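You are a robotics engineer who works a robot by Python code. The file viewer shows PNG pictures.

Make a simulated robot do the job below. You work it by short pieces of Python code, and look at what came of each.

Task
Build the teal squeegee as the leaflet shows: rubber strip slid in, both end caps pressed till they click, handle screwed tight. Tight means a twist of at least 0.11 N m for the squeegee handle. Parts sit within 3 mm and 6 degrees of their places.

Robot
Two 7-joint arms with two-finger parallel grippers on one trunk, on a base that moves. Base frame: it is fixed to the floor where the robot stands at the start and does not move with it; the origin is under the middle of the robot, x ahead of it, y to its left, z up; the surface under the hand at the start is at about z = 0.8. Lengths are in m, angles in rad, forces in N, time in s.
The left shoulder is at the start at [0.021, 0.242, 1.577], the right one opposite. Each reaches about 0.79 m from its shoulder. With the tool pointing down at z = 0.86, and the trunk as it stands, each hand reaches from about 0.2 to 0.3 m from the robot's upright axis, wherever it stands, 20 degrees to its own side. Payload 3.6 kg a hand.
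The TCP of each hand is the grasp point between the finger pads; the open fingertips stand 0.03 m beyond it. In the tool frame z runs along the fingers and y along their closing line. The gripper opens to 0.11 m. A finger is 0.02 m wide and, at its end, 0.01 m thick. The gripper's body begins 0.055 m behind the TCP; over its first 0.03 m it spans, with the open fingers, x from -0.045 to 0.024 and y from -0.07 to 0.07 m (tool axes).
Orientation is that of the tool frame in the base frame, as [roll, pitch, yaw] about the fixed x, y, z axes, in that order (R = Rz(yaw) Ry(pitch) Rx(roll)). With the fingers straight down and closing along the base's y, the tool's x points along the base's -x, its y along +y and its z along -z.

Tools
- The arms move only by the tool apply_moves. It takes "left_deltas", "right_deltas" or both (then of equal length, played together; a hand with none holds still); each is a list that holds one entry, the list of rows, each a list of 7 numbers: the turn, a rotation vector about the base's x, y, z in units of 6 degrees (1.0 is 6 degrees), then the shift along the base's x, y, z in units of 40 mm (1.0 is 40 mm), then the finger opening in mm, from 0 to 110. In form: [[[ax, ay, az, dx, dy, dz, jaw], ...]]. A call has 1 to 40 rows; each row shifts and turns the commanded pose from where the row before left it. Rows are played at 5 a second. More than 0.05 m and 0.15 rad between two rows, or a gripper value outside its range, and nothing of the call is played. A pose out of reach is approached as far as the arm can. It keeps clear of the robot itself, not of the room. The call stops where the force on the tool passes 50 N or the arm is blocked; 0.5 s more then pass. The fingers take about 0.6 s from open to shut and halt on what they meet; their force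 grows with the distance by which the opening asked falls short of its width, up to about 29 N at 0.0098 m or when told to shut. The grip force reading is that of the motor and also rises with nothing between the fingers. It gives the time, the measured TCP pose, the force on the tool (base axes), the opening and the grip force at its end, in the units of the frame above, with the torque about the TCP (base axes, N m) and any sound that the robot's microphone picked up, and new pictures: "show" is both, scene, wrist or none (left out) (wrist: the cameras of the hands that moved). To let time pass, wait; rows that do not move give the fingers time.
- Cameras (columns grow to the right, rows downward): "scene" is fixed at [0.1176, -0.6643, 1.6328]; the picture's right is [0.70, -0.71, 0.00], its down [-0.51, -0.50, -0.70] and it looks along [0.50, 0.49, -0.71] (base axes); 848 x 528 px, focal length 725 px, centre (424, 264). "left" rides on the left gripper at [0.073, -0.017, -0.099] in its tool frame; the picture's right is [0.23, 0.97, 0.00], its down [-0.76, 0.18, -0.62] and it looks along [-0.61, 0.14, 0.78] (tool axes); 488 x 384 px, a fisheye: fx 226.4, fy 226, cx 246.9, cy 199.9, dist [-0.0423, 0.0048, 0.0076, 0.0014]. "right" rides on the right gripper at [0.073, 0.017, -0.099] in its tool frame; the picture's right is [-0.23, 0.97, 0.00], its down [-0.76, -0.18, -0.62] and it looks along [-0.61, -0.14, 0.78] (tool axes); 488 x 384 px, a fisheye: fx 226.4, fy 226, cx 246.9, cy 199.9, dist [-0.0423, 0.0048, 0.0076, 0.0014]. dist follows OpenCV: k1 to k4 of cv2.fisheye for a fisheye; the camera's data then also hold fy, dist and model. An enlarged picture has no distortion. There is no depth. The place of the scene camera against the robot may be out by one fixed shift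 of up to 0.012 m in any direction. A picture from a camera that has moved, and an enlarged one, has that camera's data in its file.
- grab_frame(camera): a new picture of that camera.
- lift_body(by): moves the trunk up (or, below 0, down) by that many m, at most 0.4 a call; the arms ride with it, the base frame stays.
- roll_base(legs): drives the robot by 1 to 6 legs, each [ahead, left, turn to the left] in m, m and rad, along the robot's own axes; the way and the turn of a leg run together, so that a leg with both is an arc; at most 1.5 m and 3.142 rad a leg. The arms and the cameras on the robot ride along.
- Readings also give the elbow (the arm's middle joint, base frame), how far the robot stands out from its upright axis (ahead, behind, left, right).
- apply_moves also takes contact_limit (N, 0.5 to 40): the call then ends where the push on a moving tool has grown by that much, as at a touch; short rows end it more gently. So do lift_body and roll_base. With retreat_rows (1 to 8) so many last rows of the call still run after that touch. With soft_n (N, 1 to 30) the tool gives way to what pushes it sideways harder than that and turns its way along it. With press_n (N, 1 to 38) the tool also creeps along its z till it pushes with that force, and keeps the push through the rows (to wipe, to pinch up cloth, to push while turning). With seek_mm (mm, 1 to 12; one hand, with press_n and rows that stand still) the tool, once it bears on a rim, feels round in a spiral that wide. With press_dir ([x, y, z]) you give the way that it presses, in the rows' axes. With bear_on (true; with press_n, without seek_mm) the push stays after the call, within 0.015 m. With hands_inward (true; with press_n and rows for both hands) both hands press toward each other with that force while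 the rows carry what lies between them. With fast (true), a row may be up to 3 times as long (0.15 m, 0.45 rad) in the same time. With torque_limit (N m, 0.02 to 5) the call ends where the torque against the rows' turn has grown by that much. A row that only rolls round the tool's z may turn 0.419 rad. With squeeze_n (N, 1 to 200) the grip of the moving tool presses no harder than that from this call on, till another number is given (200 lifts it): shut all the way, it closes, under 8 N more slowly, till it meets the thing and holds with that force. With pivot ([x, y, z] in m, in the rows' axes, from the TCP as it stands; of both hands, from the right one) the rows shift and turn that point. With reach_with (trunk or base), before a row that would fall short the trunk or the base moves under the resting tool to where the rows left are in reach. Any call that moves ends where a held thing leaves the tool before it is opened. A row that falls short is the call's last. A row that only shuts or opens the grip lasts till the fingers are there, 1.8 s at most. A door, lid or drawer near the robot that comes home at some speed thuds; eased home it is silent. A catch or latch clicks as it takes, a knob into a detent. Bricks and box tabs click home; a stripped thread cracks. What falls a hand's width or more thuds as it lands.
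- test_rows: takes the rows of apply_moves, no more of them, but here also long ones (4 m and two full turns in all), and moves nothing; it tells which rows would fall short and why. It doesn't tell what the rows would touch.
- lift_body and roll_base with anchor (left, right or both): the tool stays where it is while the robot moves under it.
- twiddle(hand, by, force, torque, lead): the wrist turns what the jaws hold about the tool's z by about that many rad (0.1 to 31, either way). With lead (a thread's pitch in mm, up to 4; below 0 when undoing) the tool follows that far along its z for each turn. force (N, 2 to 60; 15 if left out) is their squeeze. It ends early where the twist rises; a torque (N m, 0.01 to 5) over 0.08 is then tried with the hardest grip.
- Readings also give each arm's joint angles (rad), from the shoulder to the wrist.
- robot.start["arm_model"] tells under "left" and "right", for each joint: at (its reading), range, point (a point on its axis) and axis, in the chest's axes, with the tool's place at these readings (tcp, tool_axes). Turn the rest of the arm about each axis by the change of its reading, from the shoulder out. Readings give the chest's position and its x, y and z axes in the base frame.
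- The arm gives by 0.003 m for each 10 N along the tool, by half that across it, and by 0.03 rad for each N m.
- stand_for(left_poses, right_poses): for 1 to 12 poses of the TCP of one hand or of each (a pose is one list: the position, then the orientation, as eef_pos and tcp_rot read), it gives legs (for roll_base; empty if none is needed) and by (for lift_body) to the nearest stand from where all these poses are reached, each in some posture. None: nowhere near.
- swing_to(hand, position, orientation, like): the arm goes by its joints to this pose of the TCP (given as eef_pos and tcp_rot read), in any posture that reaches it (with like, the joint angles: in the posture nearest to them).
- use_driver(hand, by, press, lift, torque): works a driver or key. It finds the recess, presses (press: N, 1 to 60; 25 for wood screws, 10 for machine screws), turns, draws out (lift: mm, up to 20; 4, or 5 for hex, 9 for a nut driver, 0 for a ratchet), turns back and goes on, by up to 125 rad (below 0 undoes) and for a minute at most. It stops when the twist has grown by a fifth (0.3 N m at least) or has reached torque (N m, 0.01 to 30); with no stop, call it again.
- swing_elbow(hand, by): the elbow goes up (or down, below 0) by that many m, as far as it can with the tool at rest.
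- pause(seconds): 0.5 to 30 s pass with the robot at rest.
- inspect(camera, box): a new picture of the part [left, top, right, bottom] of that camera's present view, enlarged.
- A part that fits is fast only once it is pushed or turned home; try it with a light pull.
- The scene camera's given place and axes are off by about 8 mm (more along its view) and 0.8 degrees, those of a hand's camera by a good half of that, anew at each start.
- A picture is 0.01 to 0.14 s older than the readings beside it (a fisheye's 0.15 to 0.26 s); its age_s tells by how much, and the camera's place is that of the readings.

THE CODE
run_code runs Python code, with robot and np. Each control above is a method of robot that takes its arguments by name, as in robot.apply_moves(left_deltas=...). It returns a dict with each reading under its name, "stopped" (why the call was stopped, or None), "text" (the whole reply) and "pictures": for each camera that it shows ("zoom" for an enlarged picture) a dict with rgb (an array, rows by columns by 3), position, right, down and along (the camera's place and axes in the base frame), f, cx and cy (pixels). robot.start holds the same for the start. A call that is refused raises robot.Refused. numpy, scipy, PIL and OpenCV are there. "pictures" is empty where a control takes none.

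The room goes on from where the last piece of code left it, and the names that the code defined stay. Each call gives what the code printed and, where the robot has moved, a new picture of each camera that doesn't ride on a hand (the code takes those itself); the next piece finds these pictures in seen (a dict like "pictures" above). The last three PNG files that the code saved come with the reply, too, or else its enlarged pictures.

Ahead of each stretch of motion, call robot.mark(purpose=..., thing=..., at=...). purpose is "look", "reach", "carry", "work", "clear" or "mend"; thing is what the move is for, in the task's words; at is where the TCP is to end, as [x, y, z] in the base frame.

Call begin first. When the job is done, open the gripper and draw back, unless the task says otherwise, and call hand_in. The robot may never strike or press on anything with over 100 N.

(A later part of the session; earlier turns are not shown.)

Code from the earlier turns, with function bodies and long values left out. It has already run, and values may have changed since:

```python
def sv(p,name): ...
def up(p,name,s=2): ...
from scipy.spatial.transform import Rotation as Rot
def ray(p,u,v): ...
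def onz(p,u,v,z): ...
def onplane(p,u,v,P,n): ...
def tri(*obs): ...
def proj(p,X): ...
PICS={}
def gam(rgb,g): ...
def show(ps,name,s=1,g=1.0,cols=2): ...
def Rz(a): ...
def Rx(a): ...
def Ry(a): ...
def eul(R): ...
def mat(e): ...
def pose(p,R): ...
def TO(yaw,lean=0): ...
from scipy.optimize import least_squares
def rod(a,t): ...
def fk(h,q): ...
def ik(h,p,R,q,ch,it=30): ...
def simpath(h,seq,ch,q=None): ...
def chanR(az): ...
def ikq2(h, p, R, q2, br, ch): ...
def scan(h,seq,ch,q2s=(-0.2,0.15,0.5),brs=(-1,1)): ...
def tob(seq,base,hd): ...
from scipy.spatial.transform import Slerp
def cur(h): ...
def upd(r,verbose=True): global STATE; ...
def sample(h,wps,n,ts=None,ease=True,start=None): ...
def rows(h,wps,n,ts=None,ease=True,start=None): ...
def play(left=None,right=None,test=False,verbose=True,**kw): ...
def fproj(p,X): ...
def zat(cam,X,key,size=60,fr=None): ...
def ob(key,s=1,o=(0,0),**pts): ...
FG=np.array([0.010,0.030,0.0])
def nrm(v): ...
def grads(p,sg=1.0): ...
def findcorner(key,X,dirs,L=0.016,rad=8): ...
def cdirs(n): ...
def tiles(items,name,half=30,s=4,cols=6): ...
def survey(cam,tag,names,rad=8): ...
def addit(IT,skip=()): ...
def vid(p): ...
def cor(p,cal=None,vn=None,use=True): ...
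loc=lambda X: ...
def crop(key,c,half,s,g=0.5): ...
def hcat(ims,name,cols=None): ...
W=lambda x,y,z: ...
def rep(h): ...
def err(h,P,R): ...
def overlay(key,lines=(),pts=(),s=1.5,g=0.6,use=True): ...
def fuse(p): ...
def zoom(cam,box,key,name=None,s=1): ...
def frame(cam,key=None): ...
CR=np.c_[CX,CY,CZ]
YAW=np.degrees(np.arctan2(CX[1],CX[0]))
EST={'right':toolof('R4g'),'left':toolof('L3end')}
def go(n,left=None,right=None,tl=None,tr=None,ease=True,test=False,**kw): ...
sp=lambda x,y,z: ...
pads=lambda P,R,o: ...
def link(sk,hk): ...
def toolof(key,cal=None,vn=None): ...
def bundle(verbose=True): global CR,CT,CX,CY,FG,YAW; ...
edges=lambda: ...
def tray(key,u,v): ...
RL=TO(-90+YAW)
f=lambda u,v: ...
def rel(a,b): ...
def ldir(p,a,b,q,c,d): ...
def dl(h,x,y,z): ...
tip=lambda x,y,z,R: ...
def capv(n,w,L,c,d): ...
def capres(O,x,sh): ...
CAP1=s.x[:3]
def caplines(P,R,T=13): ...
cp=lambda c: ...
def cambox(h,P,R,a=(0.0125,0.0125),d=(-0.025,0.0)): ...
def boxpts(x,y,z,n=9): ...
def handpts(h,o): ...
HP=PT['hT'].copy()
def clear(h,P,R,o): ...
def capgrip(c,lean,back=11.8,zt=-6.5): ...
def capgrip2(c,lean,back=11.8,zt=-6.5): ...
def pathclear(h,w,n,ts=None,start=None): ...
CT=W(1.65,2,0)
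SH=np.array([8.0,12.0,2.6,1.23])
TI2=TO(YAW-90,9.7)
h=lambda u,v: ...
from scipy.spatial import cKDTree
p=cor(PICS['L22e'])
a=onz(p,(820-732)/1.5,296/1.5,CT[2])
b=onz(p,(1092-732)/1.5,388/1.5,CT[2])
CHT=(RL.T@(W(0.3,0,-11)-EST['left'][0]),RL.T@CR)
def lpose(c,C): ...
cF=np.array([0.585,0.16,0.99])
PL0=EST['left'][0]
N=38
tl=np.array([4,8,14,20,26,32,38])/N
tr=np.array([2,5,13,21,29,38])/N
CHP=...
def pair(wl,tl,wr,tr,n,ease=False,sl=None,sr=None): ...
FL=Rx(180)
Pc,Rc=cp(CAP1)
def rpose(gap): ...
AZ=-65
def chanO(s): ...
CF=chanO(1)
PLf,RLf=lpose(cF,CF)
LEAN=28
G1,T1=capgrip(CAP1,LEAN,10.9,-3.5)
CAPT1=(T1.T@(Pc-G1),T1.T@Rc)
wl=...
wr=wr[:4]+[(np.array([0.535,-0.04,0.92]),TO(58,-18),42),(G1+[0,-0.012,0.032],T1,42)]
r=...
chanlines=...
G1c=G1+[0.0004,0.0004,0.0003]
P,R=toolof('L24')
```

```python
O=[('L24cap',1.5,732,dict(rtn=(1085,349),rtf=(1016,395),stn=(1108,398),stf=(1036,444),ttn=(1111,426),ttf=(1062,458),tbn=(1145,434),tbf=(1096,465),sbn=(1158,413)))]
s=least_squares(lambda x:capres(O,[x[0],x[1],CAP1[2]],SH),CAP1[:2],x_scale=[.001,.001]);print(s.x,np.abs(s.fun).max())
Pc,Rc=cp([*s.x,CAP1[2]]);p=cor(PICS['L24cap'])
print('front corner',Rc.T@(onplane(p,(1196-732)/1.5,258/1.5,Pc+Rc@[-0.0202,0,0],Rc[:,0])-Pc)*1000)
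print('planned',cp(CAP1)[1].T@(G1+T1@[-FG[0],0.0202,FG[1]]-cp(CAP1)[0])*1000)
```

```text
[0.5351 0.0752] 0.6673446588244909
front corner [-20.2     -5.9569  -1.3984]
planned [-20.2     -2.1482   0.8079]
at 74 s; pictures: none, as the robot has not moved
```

```python
G1d=G1c+[0,0.001,0]
go(3,right=[(G1d,T1,30),(G1d,T1,10),(G1d,T1,10)],tr=[1/3,2/3,1],ease=False)
frame('right','R25');zat('right',cp(CAP1)[0],'R25cap',90,PICS['R25']);frame('left','L25');zat('left',cp(CAP1)[0],'L25cap',50,PICS['L25'])
Pc,Rc=cp(CAP1);CAPT1=(T1.T@(Pc-G1+[0,0.001,0]),T1.T@Rc);P,R=toolof('R25')
hcat([overlay('R25cap',caplines(P+R@CAPT1[0],R@CAPT1[1],13.7)),overlay('L25cap')],'a.png',2)
PI,RI=rpose(0.024);sl=Slerp([0,1],Rot.from_matrix(np.array([T1,RI])))
w=[(G1d+[-0.002,-0.003,0.025],T1,10),(G1d*0.45+PI*0.55+CF[:,1]*0.02+[0,-0.015,0.01],sl(0.55).as_matrix(),10),(rpose(0.042)[0]+[0,-0.004,-0.004],sl(0.97).as_matrix(),10),(PI,RI,10)]
ts=np.array([3,12,19,22])/22
pair([(*EST['left'],10)],[1],w,ts,22);go(22,right=w,tr=ts,ease=False,test=True)
```

```text
right loc [56.5 97.2 11.2] pos [0.533  0.0508 0.8451] rot [-3.137, 0.486, -1.582] F [0.1, 0.2, 0.9] T [-0.01, -0.01, 0.0] open 0.025 g 28.8 q [0.613, 0.093, -1.049, 1.438, 1.129, -1.424, -0.073] elb [0.3858, -0.2922, 1.0203] stop None
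right err mm [-0.9 -0.9 -1.1] mrad [-2.7 -4.  -0.8]
['clock: 75.1', "right joints allow a turn about the tool's z of: [1.92, -3.142]"]
hand gap [64, 61, 58, 57, 60, 61, 64, 66, 63, 58, 54, 50, 48, 47, 48, 47, 47, 48, 48, 47, 43, 36, 27]
left lowest [116, 116, 116, 116, 116, 116, 116, 116, 116, 116, 116, 116, 116, 116, 116, 116, 116, 116, 116, 116, 116, 116, 116]
right_deltas max step 0.011612714359197269 0.1135289465514243
every row is in reach
at 75 s; pictures: scene, a.png
```

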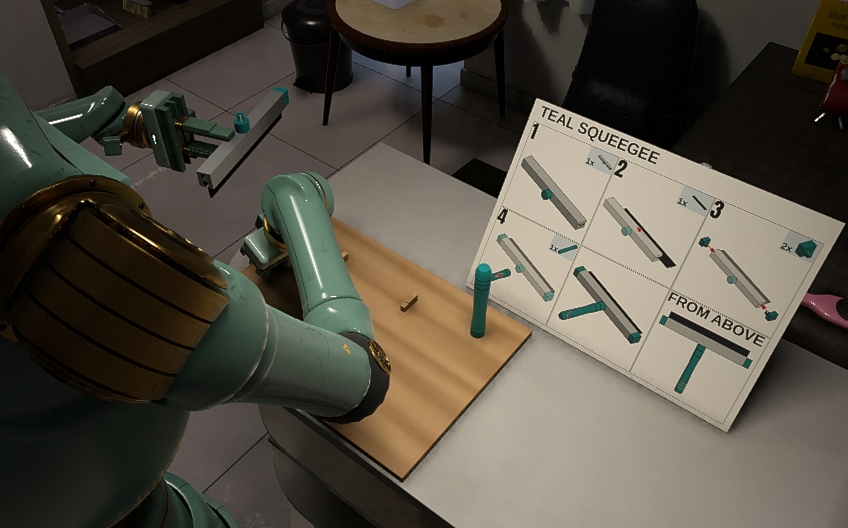

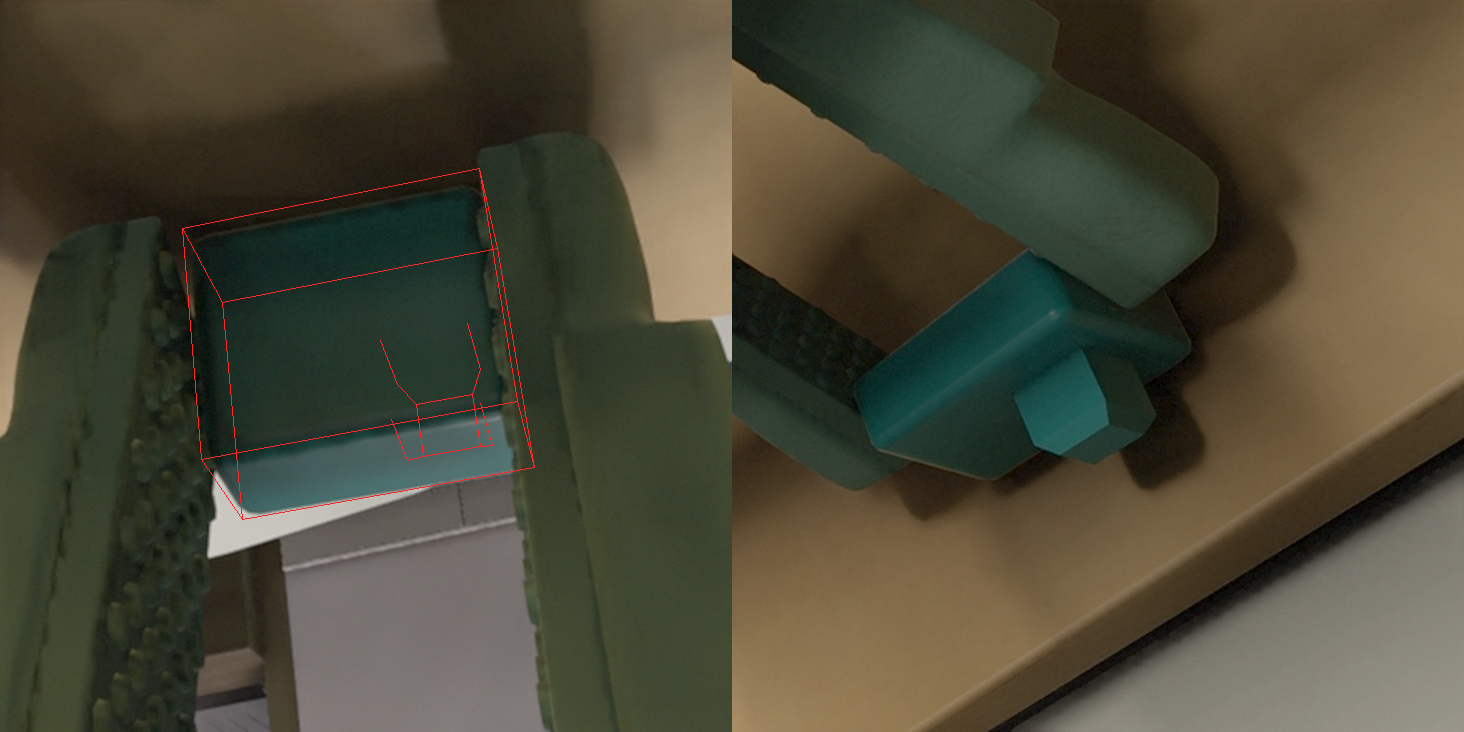

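```python
robot.mark(purpose='carry',thing='second end cap',at=list(map(float,PI)))
go(22,right=w,tr=ts,ease=False);rep('left')
def look2(n):
    E=cF+CF@[0,0.117,0]
    frame('right','R%d'%n);zat('right',E,'R%de'%n,90,PICS['R%d'%n]);frame('left','L%d'%n);zat('left',E,'L%de'%n,80,PICS['L%d'%n]);zat('scene',E,'S%de'%n,44)
    P,R=toolof('L%d'%n);Q,S=toolof('R%d'%n);L=chanlines(P+R@CHT[0],R@CHT[1],40)+caplines(Q+S@CAPT1[0],S@CAPT1[1],13.7)
    hcat([overlay('R%de'%n,L),overlay('L%de'%n,L)],'a.png');overlay('S%de'%n,s=1.5).save('b.png')
look2(26)
```

```text
right loc [-23.4 127.6 156.6] pos [0.4502 0.0721 0.9905] rot [1.573, 0.0, 3.087] F [1.0, -0.1, 0.5] T [0.02, 0.01, 0.01] open 0.025 g 28.9 q [0.021, 0.077, -0.625, 1.845, 1.66, -0.93, 0.51] elb [0.2243, -0.3131, 0.9669] stop None
right err mm [0.5 0.5 0.5] mrad [-2.2  0.1 -2.2]
['clock: 80.1', "right joints allow a turn about the tool's z of: [3.491, -3.491]"]
left loc [ 86.  223.7 155.8] pos [0.5482 0.1798 0.9897] rot [-1.569, -0.002, -2.7] F [-0.2, 0.2, -1.8] T [0.02, 0.08, -0.03] open 0.0252 g 29.6 q [0.105, 0.714, -0.278, 1.648, 2.641, -1.143, 0.201] elb [0.1828, 0.3753, 1.0392] stop None
at 80 s; pictures: scene, a.png, b.png
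```

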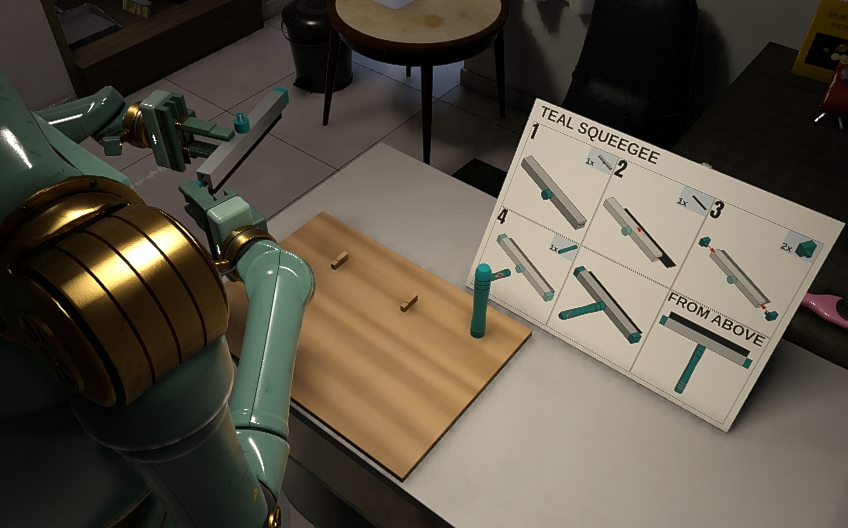

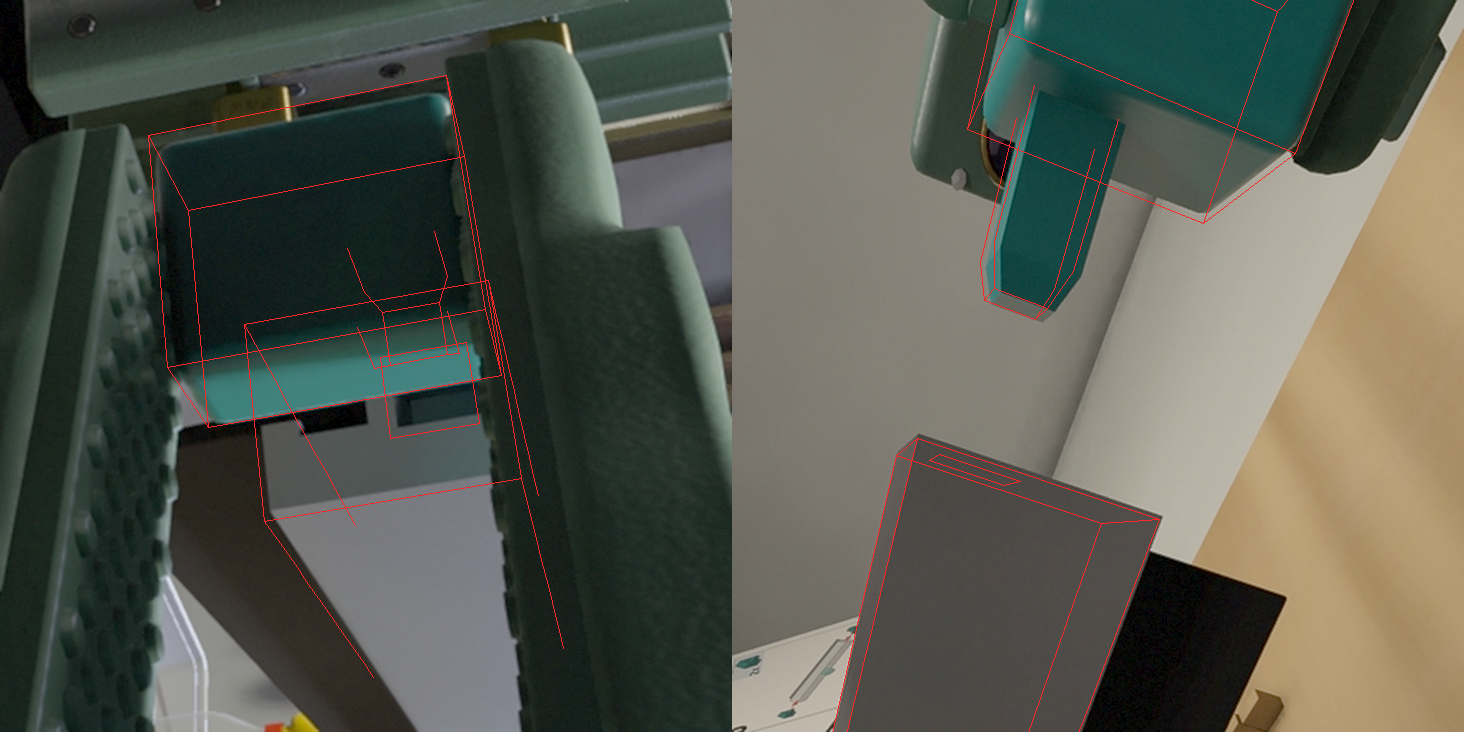

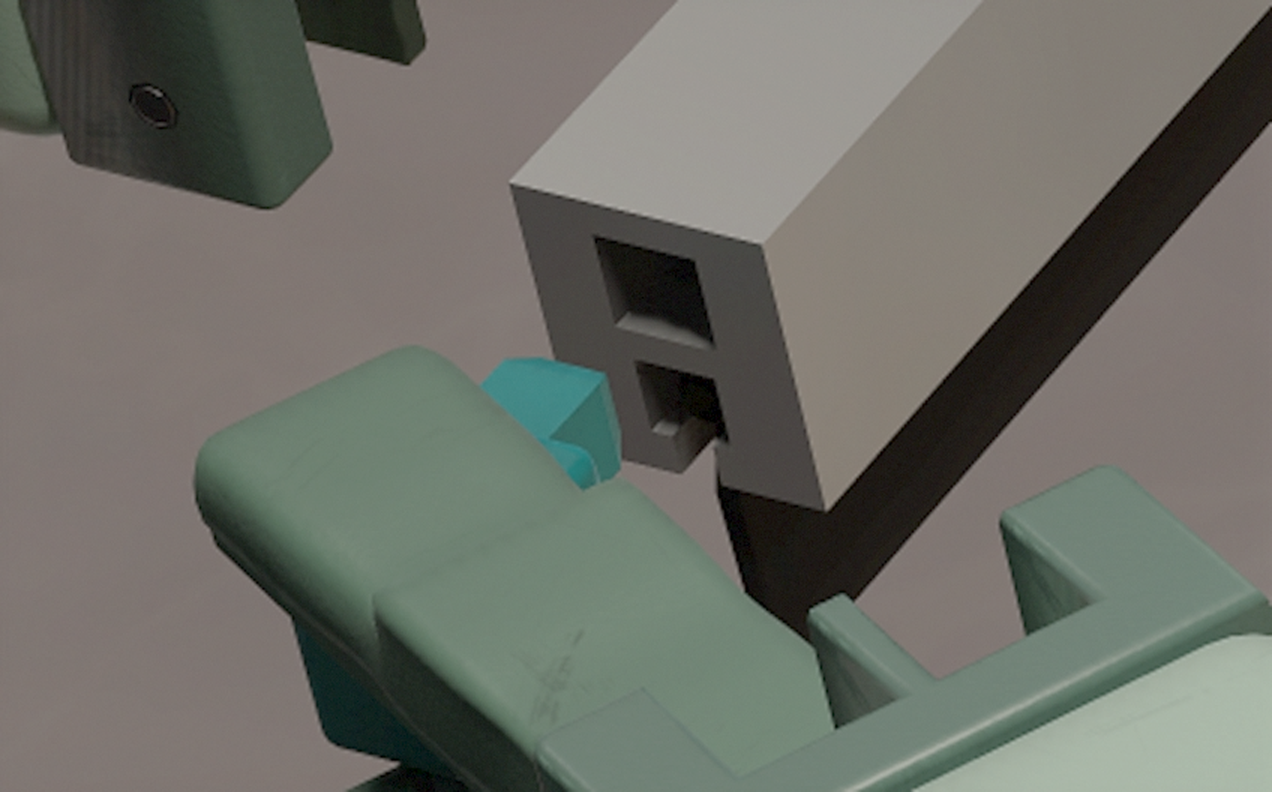

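```python
def relfit(n,chs,chl,ps,pl):
    P,R=toolof('L%d'%n);c,C=P+R@CHT[0],R@CHT[1];cams=[]
    for k,o,d in(('S%de'%n,0,chs),('L%de'%n,732,chl)):
        p=cor(PICS[k]);off=np.mean([np.array([(u-o)/1.5,v/1.5])-fproj(p,c+C@np.array([x,110,z])/1000) for (x,z),(u,v) in d.items()],0);cams.append((p,o,off))
    def res(x):
        r=[]
        for (p,o,off),d in zip(cams,(ps,pl)):
            for nme,(u,v) in d.items():
                X=c+C@(x/1000+FL@capv(nme,*SH));r+=list((fproj(p,X)+off-[(u-o)/1.5,v/1.5])/p['f']*np.linalg.norm(X-p['position'])*1000)
        return np.array(r)
    s=least_squares(res,[0,134,0.]);print('cap in channel frame',s.x,'res',np.round(s.fun,2));return s.x
x=relfit(26,{(-13,11):(509,183),(-13,-11):(764,244),(13,-11):(827,512)},{(-13,11):(917,433),(13,11):(1162,516)},
 dict(sbn=(504,360),tbn=(548,358),ttn=(605,373),stn=(598,383)),dict(sbn=(1001,245),sbf=(1083,275),tbn=(1002,289),tbf=(1058,309),ttn=(988,301),ttf=(1046,322)))
```

```text
cap in channel frame [  0.4996 134.5648  -0.7908] res [-0.03  0.47 -0.68  0.31 -0.12  0.38 -0.15  0.46  0.14  0.01 -0.46 -0.11 -0.05  0.29 -0.57  0.19  0.58  0.24 -0.62 -0.18]
at 80 s; pictures: none, as the robot has not moved
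```

```python
df=lambda x,y,z:EST['right'][0]+CF@np.array([x,y,z])/1000
w=[(df(-0.6,-10.5,0.9),RI,10),(df(-0.6,-24,0.9),RI,10)]
robot.mark(purpose='work',thing='second end cap',at=list(map(float,w[-1][0])))
go(9,right=w,tr=[3/9,1],ease=False,contact_limit=8);rep('left');look2(27)
```

```text
right loc [ -1.4 135.8 155.7] pos [0.4712 0.0827 0.9896] rot [1.576, 0.0, 3.09] F [-1.9, 0.3, -0.9] T [0.0, -0.01, 0.06] open 0.025 g 28.8 q [0.089, 0.049, -0.621, 1.768, 1.684, -0.935, 0.503] elb [0.2458, -0.2989, 0.9713] stop None
right err mm [ 0.1  0.2 -1. ] mrad [-5.2  0.3  0.8]
['clock: 82.2', "right joints allow a turn about the tool's z of: [3.491, -2.793]"]
left loc [ 86.3 223.6 155.7] pos [0.5485 0.1797 0.9896] rot [-1.571, -0.003, -2.7] F [1.7, 0.4, -1.2] T [0.06, 0.08, 0.07] open 0.0252 g 29.1 q [0.103, 0.714, -0.278, 1.648, 2.637, -1.14, 0.201] elb [0.1821, 0.3759, 1.0398] stop None
at 82 s; pictures: scene, a.png, b.png
```

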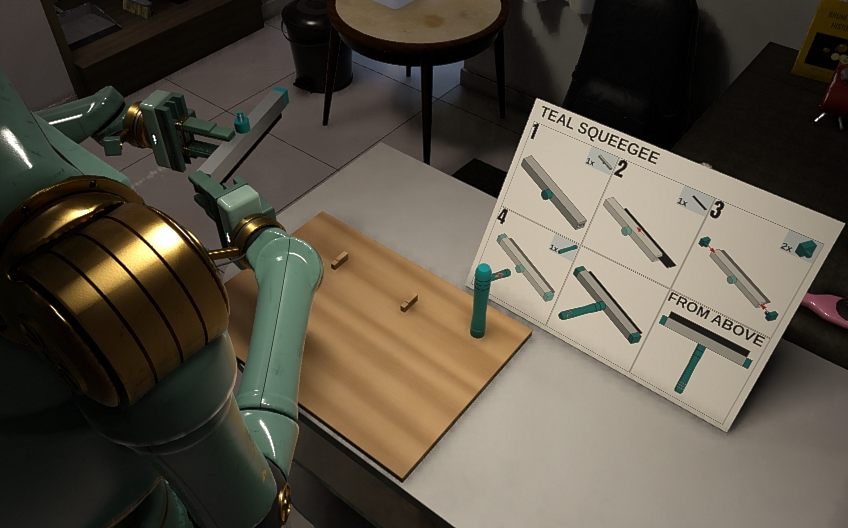

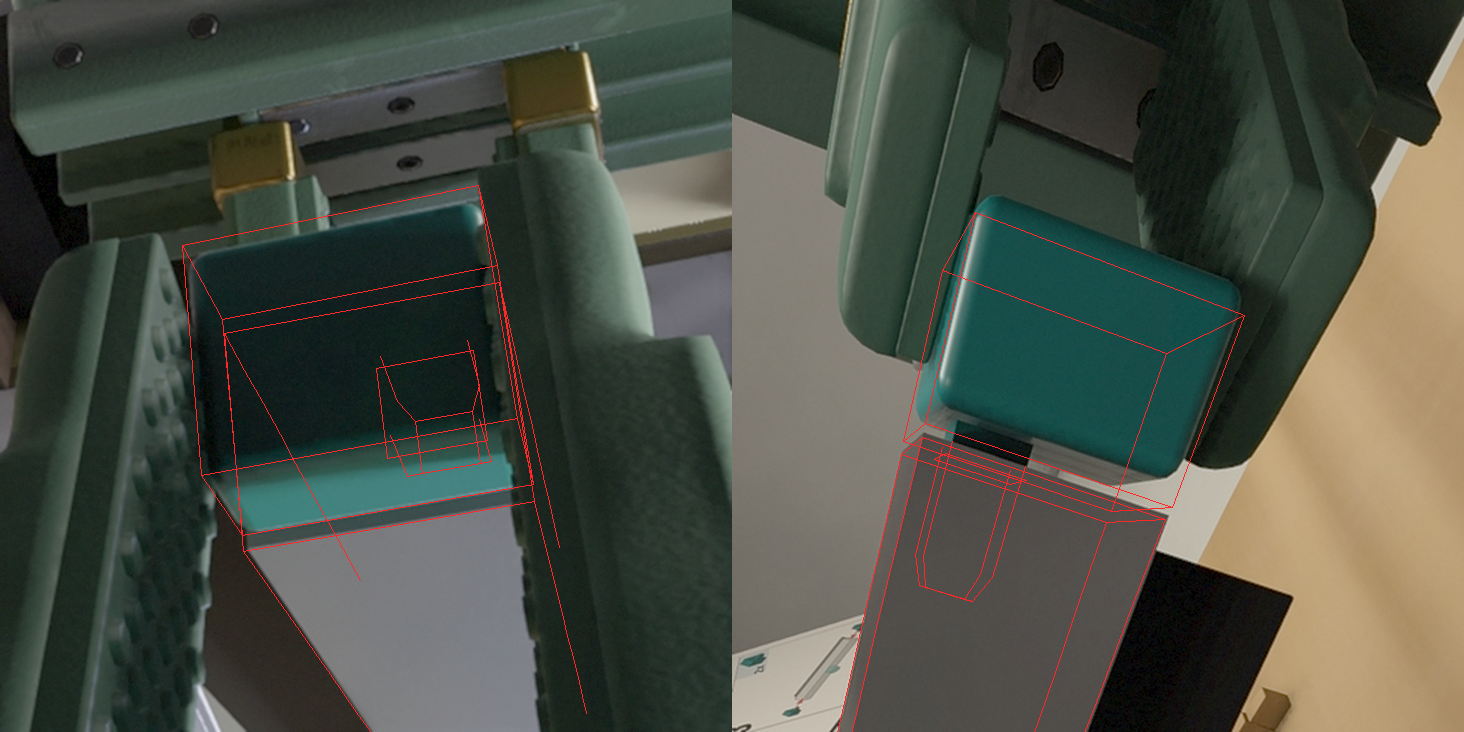

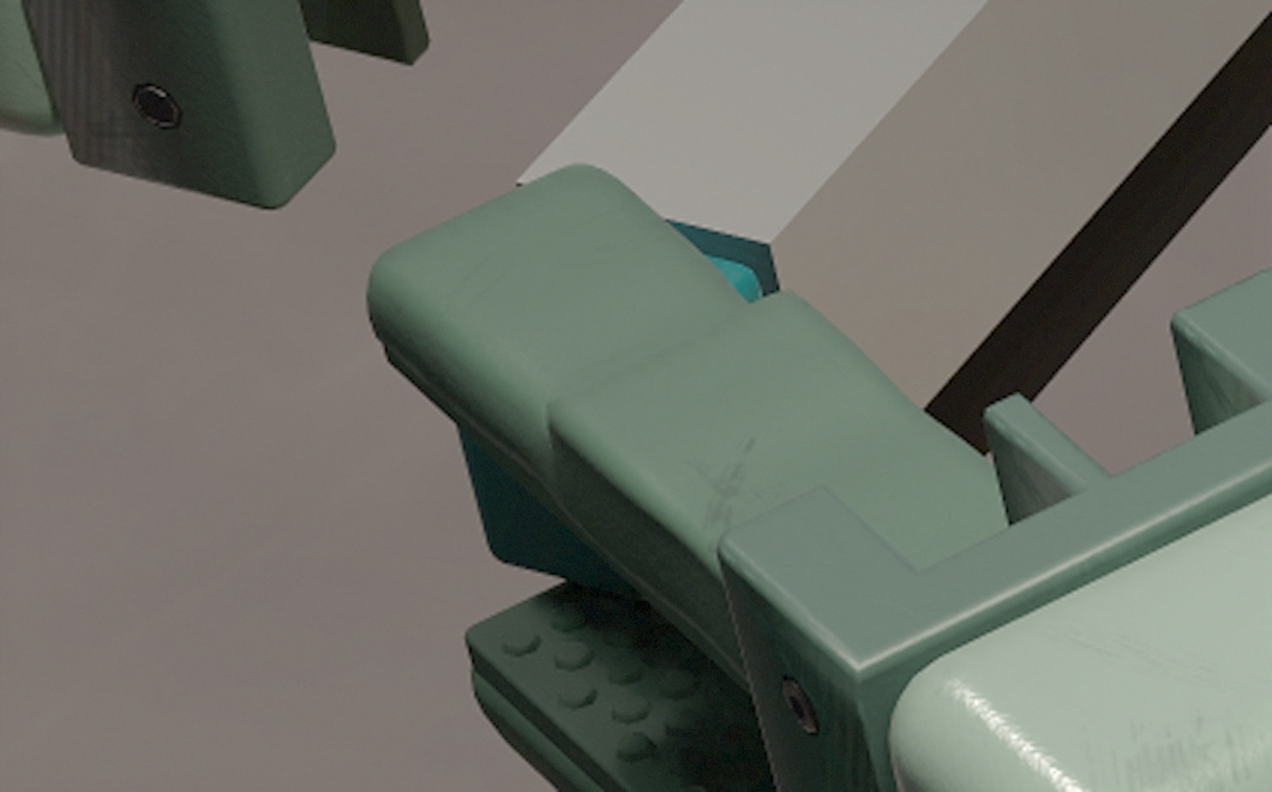

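```python
go(8,right=[(df(0,-8.5,0),RI,10)],ease=False,contact_limit=20);rep('left');look2(28)
```

```text
right loc [  2.4 138.5 156.2] pos [0.4747 0.0858 0.9901] rot [1.571, 0.002, 3.103] F [-10.6, -5.7, 1.6] T [0.09, -0.11, 0.42] open 0.025 g 28.8 q [0.115, 0.044, -0.623, 1.744, 1.71, -0.949, 0.494] elb [0.2538, -0.2985, 0.9687] stop None
right err mm [-4.1 -0.3 -0.5] mrad [-0.3 -2.  13.8]
['clock: 84.1', "right joints allow a turn about the tool's z of: [3.491, -2.443]", 'heard: snap']
left loc [ 89.3 225.7 155.5] pos [0.5513 0.1822 0.9894] rot [-1.572, -0.003, -2.689] F [10.5, 5.6, -2.4] T [0.09, 0.03, 0.23] open 0.0252 g 29.5 q [0.105, 0.712, -0.274, 1.644, 2.635, -1.133, 0.201] elb [0.1836, 0.3786, 1.0405] stop None
at 84 s; pictures: scene, a.png, b.png
```

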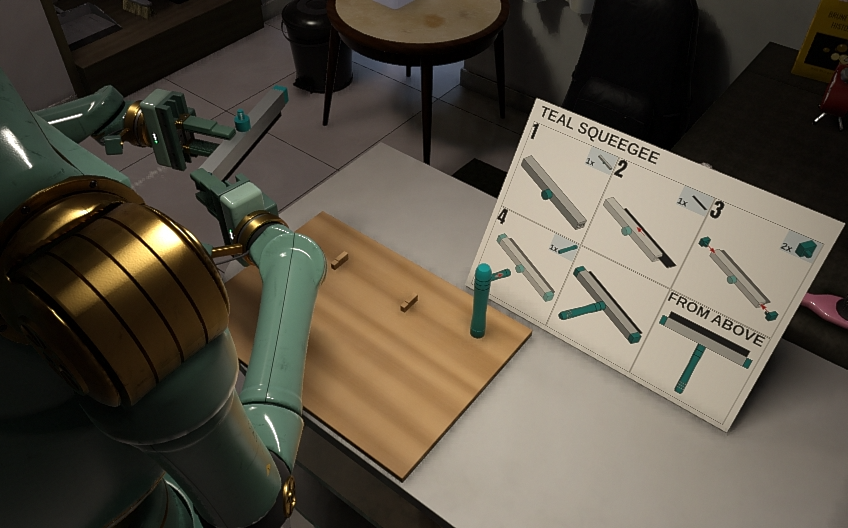

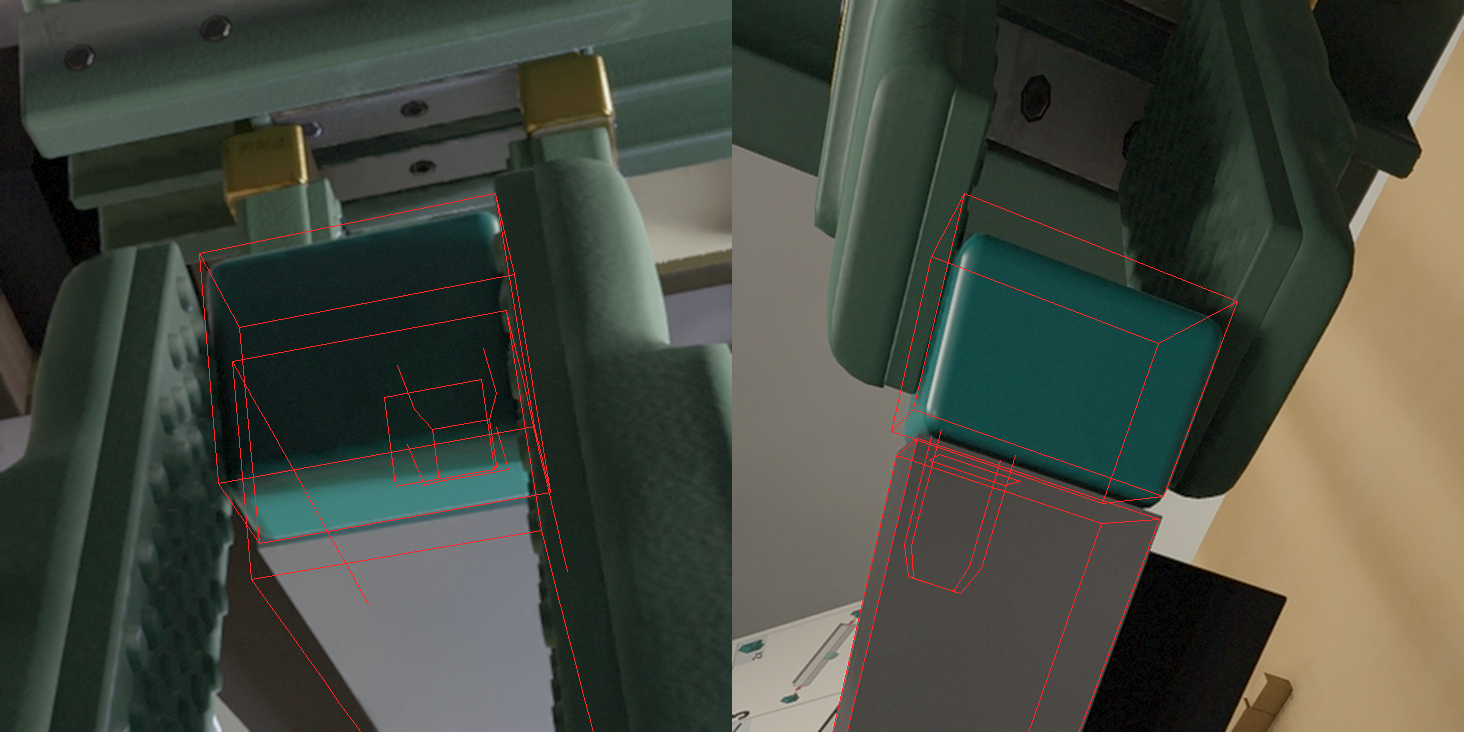

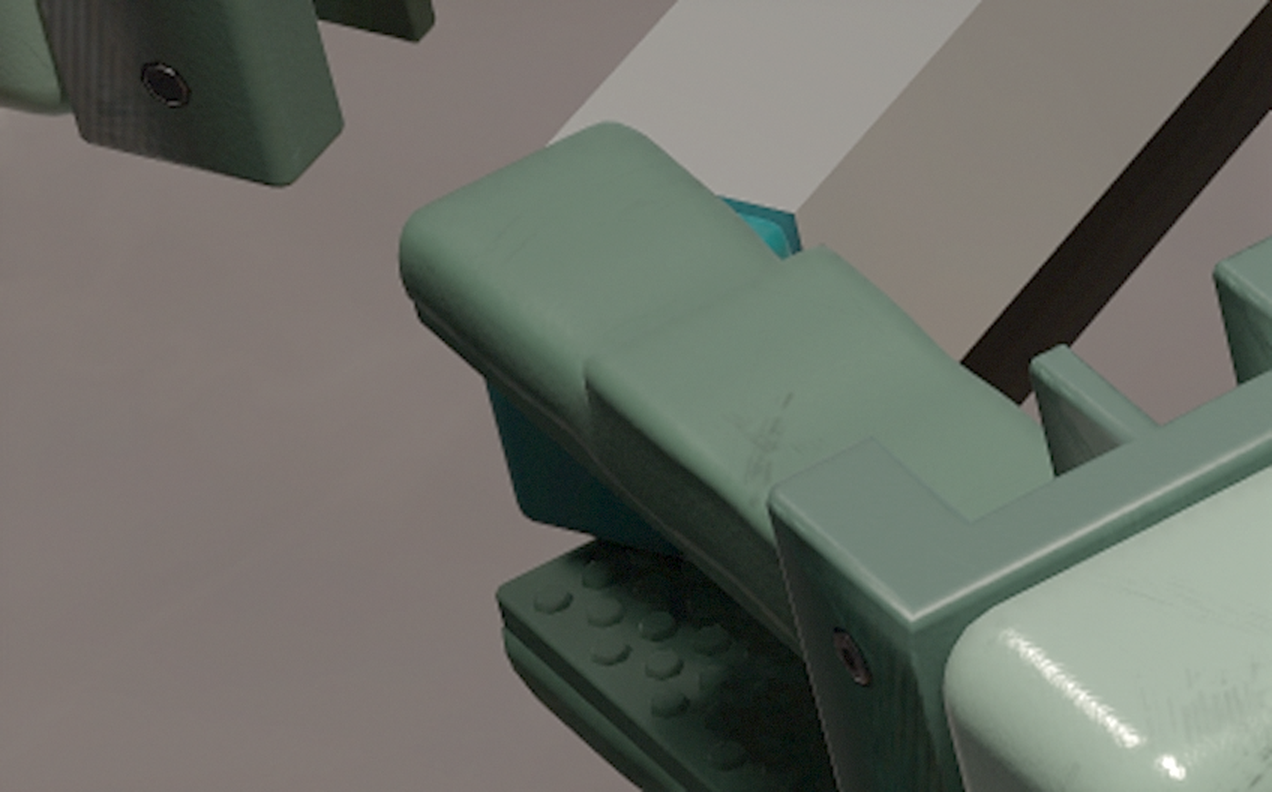

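```python
go(4,right=[(df(0,9.5,0),RI,10)],ease=False);rep('left');look2(29)
# handle profile from the scene picture
p=cor(PICS['Z3']);rgb=np.asarray(p['rgb']).astype(float);teal=(rgb[...,1]>rgb[...,0]*1.35)
side=nrm(np.cross([0,0,1],HP-p['position']));prof=[]
for z in np.arange(HP[2]-0.002,CT[2]-0.022,-0.006):
    t=np.arange(-0.016,0.016,0.0001);uv=np.array([fproj(p,np.r_[HP[:2],z]+side*a) for a in t]).astype(int);m=teal[uv[:,1],uv[:,0]]
    prof.append((round((HP[2]-z)*1000),round(t[m].min()*1000,1),round(t[m].max()*1000,1)))
print([(a,float(b),float(c)) for a,b,c in prof])
p=cor(PICS['L9g']);print('thread crests',[loc(onz(p,(u-732)/1.5,v/1.5,CT[2]-0.011)) for u,v in[(741,307),(759,310),(777,313),(795,317),(813,320),(738,394),(755,397),(771,400),(788,403)]])
P,R=toolof('L29');c,C=P+R@CHT[0],R@CHT[1];zat('scene',c+C@[-0.028,0,0],'S29s',44)
def circ(c,C,x,r): return [c+C@np.array([x,r*np.cos(t),r*np.sin(t)])/1000 for t in np.linspace(0,6.283,30)]
overlay('S29s',[circ(c,C,-31,11),circ(c,C,-13,11),circ(c,C,-47,4)],s=1.5).save('b.png')
```

```text
right loc [ -2.3 135.7 156.7] pos [0.4703 0.0825 0.9906] rot [1.575, 0.002, 3.089] F [-0.4, 3.7, 0.1] T [0.01, -0.06, 0.14] open 0.025 g 29.3 q [0.094, 0.052, -0.627, 1.772, 1.682, -0.932, 0.508] elb [0.2457, -0.3011, 0.9682] stop None
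right err mm [0.1 0.4 0. ] mrad [-4.3 -1.8 -0.2]
['clock: 85.4', "right joints allow a turn about the tool's z of: [3.491, -2.793]"]
left loc [ 84.5 221.4 155.4] pos [0.547  0.1774 0.9893] rot [-1.571, -0.006, -2.702] F [-0.3, -2.3, -2.0] T [0.0, 0.12, -0.01] open 0.0252 g 29.5 q [0.103, 0.714, -0.279, 1.649, 2.639, -1.141, 0.204] elb [0.1829, 0.3756, 1.0379] stop None
[(2, -9.2, 9.4), (8, -16.0, 10.6), (14, -15.3, 10.9), (20, -16.0, 10.5), (26, -11.1, 10.8), (32, -10.6, 10.4), (38, -9.9, 10.0), (44, -10.1, 10.1), (50, -10.0, 15.9), (56, -9.9, 15.9), (62, -9.7, 15.9), (68, -9.7, 15.9), (74, -9.4, 15.9), (80, -9.2, 15.9), (86, -9.2, 15.9), (92, -8.9, 15.9), (98, -9.1, 8.4), (104, -9.4, 8.5), (110, -9.7, 8.6), (116, -9.9, 9.0), (122, -10.9, 9.1), (128, -10.3, 8.5), (134, -9.5, 7.9)]
thread crests [array([-39.4,   4.8, -11. ]), array([-37.5,   4.9, -11. ]), array([-35.5,   4.9, -11. ]), array([-33.6,   4.8, -11. ]), array([-31.6,   4.9, -11. ]), array([-38.7,  -7.3, -11. ]), array([-36.8,  -7.3, -11. ]), array([-35. ,  -7.3, -11. ]), array([-33.1,  -7.3, -11. ])]
at 85 s; pictures: scene, a.png, b.png
```

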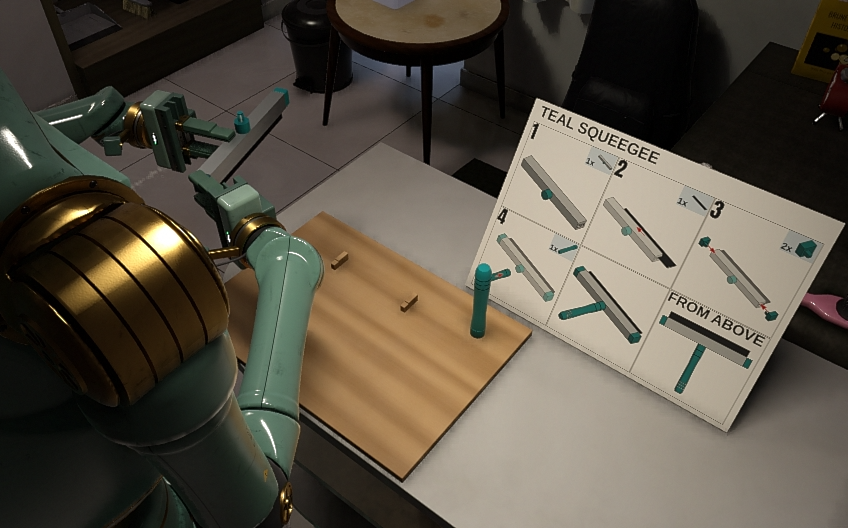

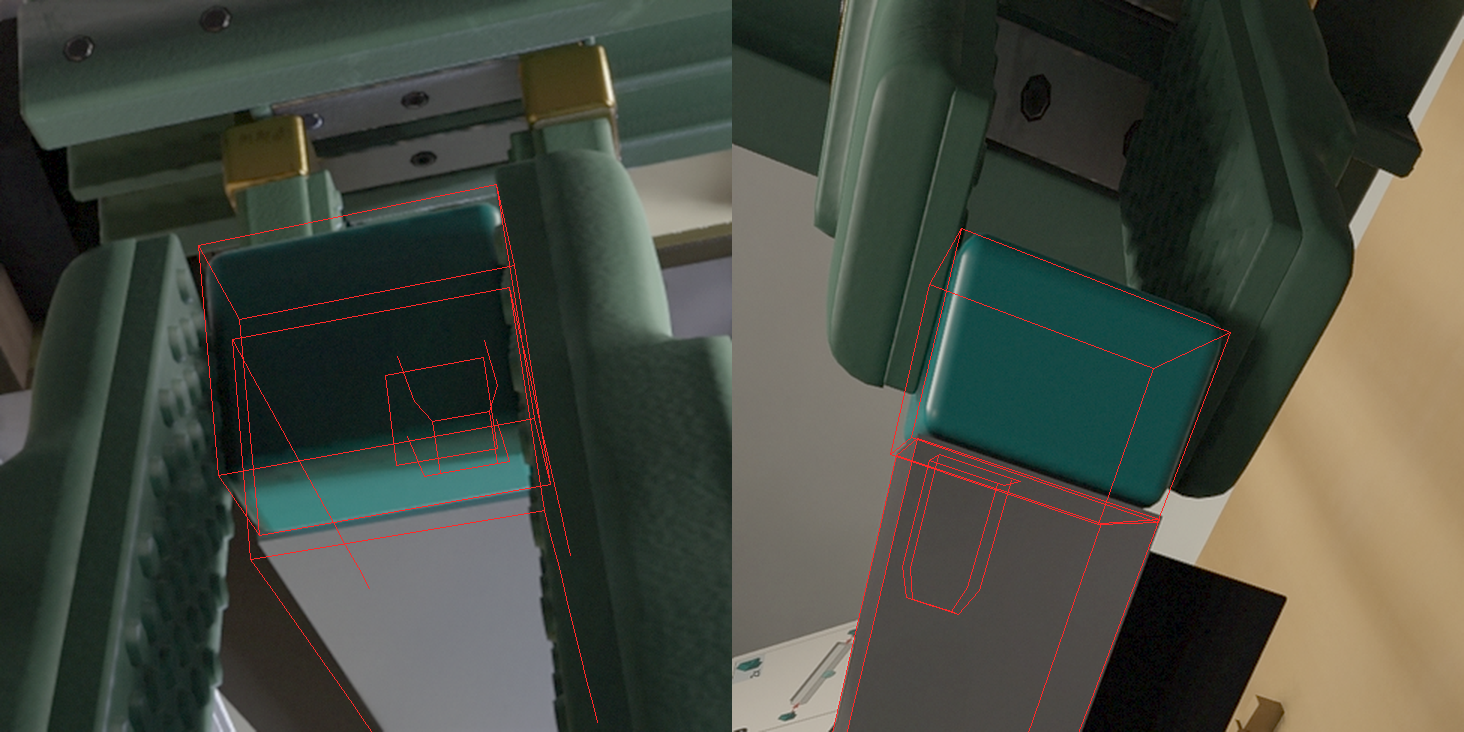

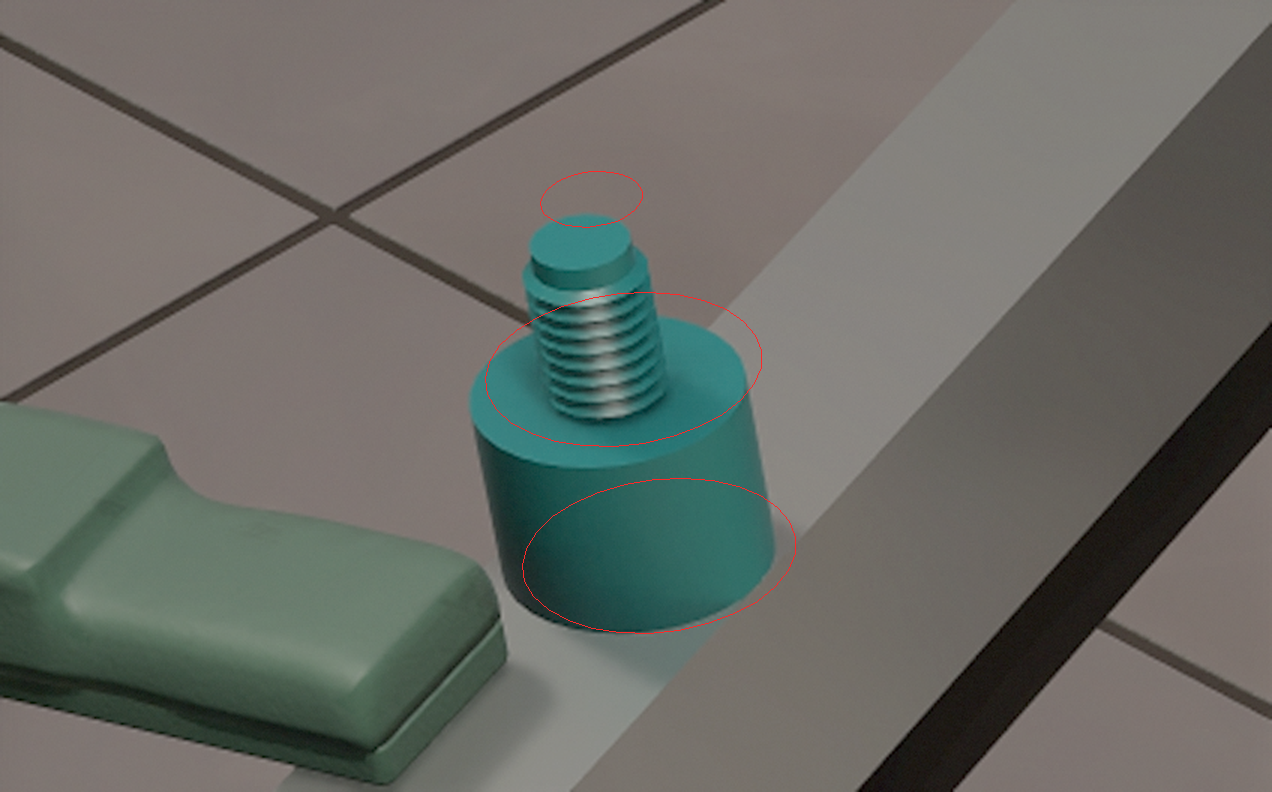

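```python
CHP=np.concatenate([boxpts((-.013,.013),(-.124,.124),(-.011,.011)),boxpts((.013,.034),(-.11,.11),(-.002,.002)),boxpts((-.043,-.013),(-.011,.011),(-.011,.011))])
cS=np.array([0.555,-0.045,0.905]);PLs,RLs=lpose(cS,CF)
HY=125;RH=TO(HY);GH=HP-[0,0,0.022]
sl=Slerp([0,1],Rot.from_matrix(np.array([RI,RH])));print(np.degrees(Rot.from_matrix(RH@RI.T).magnitude()))
N=30
wr=[(df(0,-2,0),RI,38),(df(0,16,-16),RI,44),(np.array([0.49,-0.03,1.0]),sl(0.33).as_matrix(),46),(np.array([0.58,-0.16,1.01]),sl(0.7).as_matrix(),46),(GH+[0,0,0.072],RH,46)]
tr=np.array([2,5,13,21,30])/N
wl=[(PLf,RLf,10),(PLs,RLs,10)];tl=np.array([12,30])/N
pair(wl,tl,wr,tr,N);pathclear('right',wr,N,tr)
go(N,left=wl,right=wr,tl=tl,tr=tr,ease=False,test=True)
HS=cS+[0,0,0.043+0.1135+0.012]
for SY in(270,290):
    w2=[(GH,RH,46),(GH+[-0.02,0.03,0.09],TO(HY+40),10),(HS+[0.01,-0.03,0.005],TO(SY-30),10),(HS,TO(SY),10)]+[(HS-[0,0,0.02],TO(SY-a),10) for a in(0,110,220,320)]
    go(40,left=wl+[wl[-1]],tl=np.r_[tl*0.3,1],right=wr+w2,tr=np.r_[tr*0.3,0.35,0.42,0.55,0.6,0.65,0.77,0.89,1],ease=False,test=True)
```

```text
143.88452685687545
hand gap [2, 1, 3, 6, 8, 15, 20, 28, 36, 46, 57, 68, 81, 93, 106, 120, 134, 148, 163, 176, 187, 196, 202, 208, 212, 216, 217, 215, 211, 205, 199]
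left lowest [116, 116, 116, 116, 116, 116, 116, 116, 116, 116, 116, 116, 116, 116, 115, 113, 111, 108, 104, 100, 96, 91, 85, 79, 73, 67, 60, 53, 46, 39, 31]
[186, 186, 185, 185, 185, 186, 182, 165, 149, 136, 126, 120, 119, 123, 128, 123, 109, 101, 96, 89, 87, 85, 72, 61, 47, 36, 27, 23, 22, 22, 23]
left_deltas max step 0.019752356406073087 0.0
right_deltas max step 0.022229203844975363 0.11614571655510925
every row is in reach
left_deltas max step 0.0463185845933623 0.0
right_deltas max step 0.054032558815107413 0.3999712869153679
every row is in reach
left_deltas max step 0.0463185845933623 0.0
right_deltas max step 0.054032558815107413 0.39997128691536776
every row is in reach
at 85 s; pictures: scene
```

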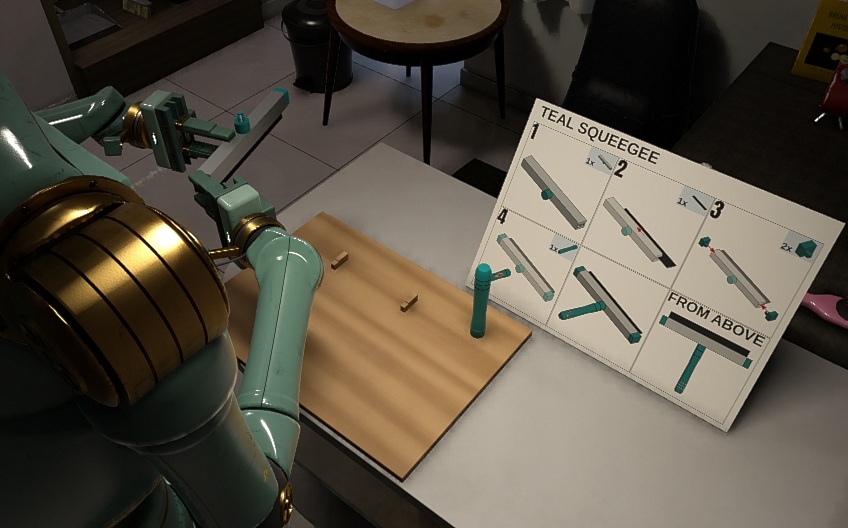

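```python
wl=[(PLf,RLf,10),(PLs,RLs,10),(PLs,RLs,10)];tl=np.array([11,31,32])/32
wr2=wr+[(GH+[0,0,0.066],RH,46)];tr=np.array([2,5,13,21,30,32])/32
robot.mark(purpose='reach',thing='handle',at=list(map(float,GH)))
go(32,left=wl,right=wr2,tl=tl,tr=tr,ease=False)
frame('right','R30');zat('right',HP-[0,0,0.02],'R30h',100,PICS['R30']);frame('left','L30');zat('left',HP-[0,0,0.05],'L30h',110,PICS['L30'])
def vcirc(c,r,R=np.eye(3)): return [c+R@np.array([r*np.cos(t),r*np.sin(t),0])/1000 for t in np.linspace(0,6.283,30)]
hl=[vcirc(HP,7.5),vcirc(np.r_[HP[:2],CT[2]-0.022],9.5)]
hcat([overlay('R30'),overlay('R30h',hl),overlay('L30'),overlay('L30h',hl)],'a.png',2)
```

```text
left loc [32.5 21.4 70.7] pos [ 0.5176 -0.0272  0.9046] rot [-1.568, 0.001, -2.704] F [-1.0, -0.2, -1.0] T [0.03, 0.07, 0.01] open 0.0252 g 28.8 q [0.028, 0.25, -0.478, 1.58, 2.168, -0.904, 0.019] elb [0.1725, 0.2443, 0.9739] stop None
left err mm [ 0.1 -1.  -0.4] mrad [-2.1 -2.1  1.3]
right loc [ 153.8 -213.4  155.1] pos [ 0.6643 -0.247   0.989 ] rot [-3.137, 0.002, -0.955] F [0.3, 0.3, 0.8] T [0.01, -0.02, -0.03] open 0.0439 g 0.0 q [0.899, 0.543, -0.749, 1.592, 1.836, -2.409, -0.496] elb [0.4476, -0.4244, 1.1099] stop None
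right err mm [-0.8 -1.9 -2.5] mrad [ 4.3 -2.6  4.9]
['clock: 92.3', "left joints allow a turn about the tool's z of: [2.443, -3.491]", "right joints allow a turn about the tool's z of: [3.665, -2.618]"]
at 92 s; pictures: scene, a.png
```

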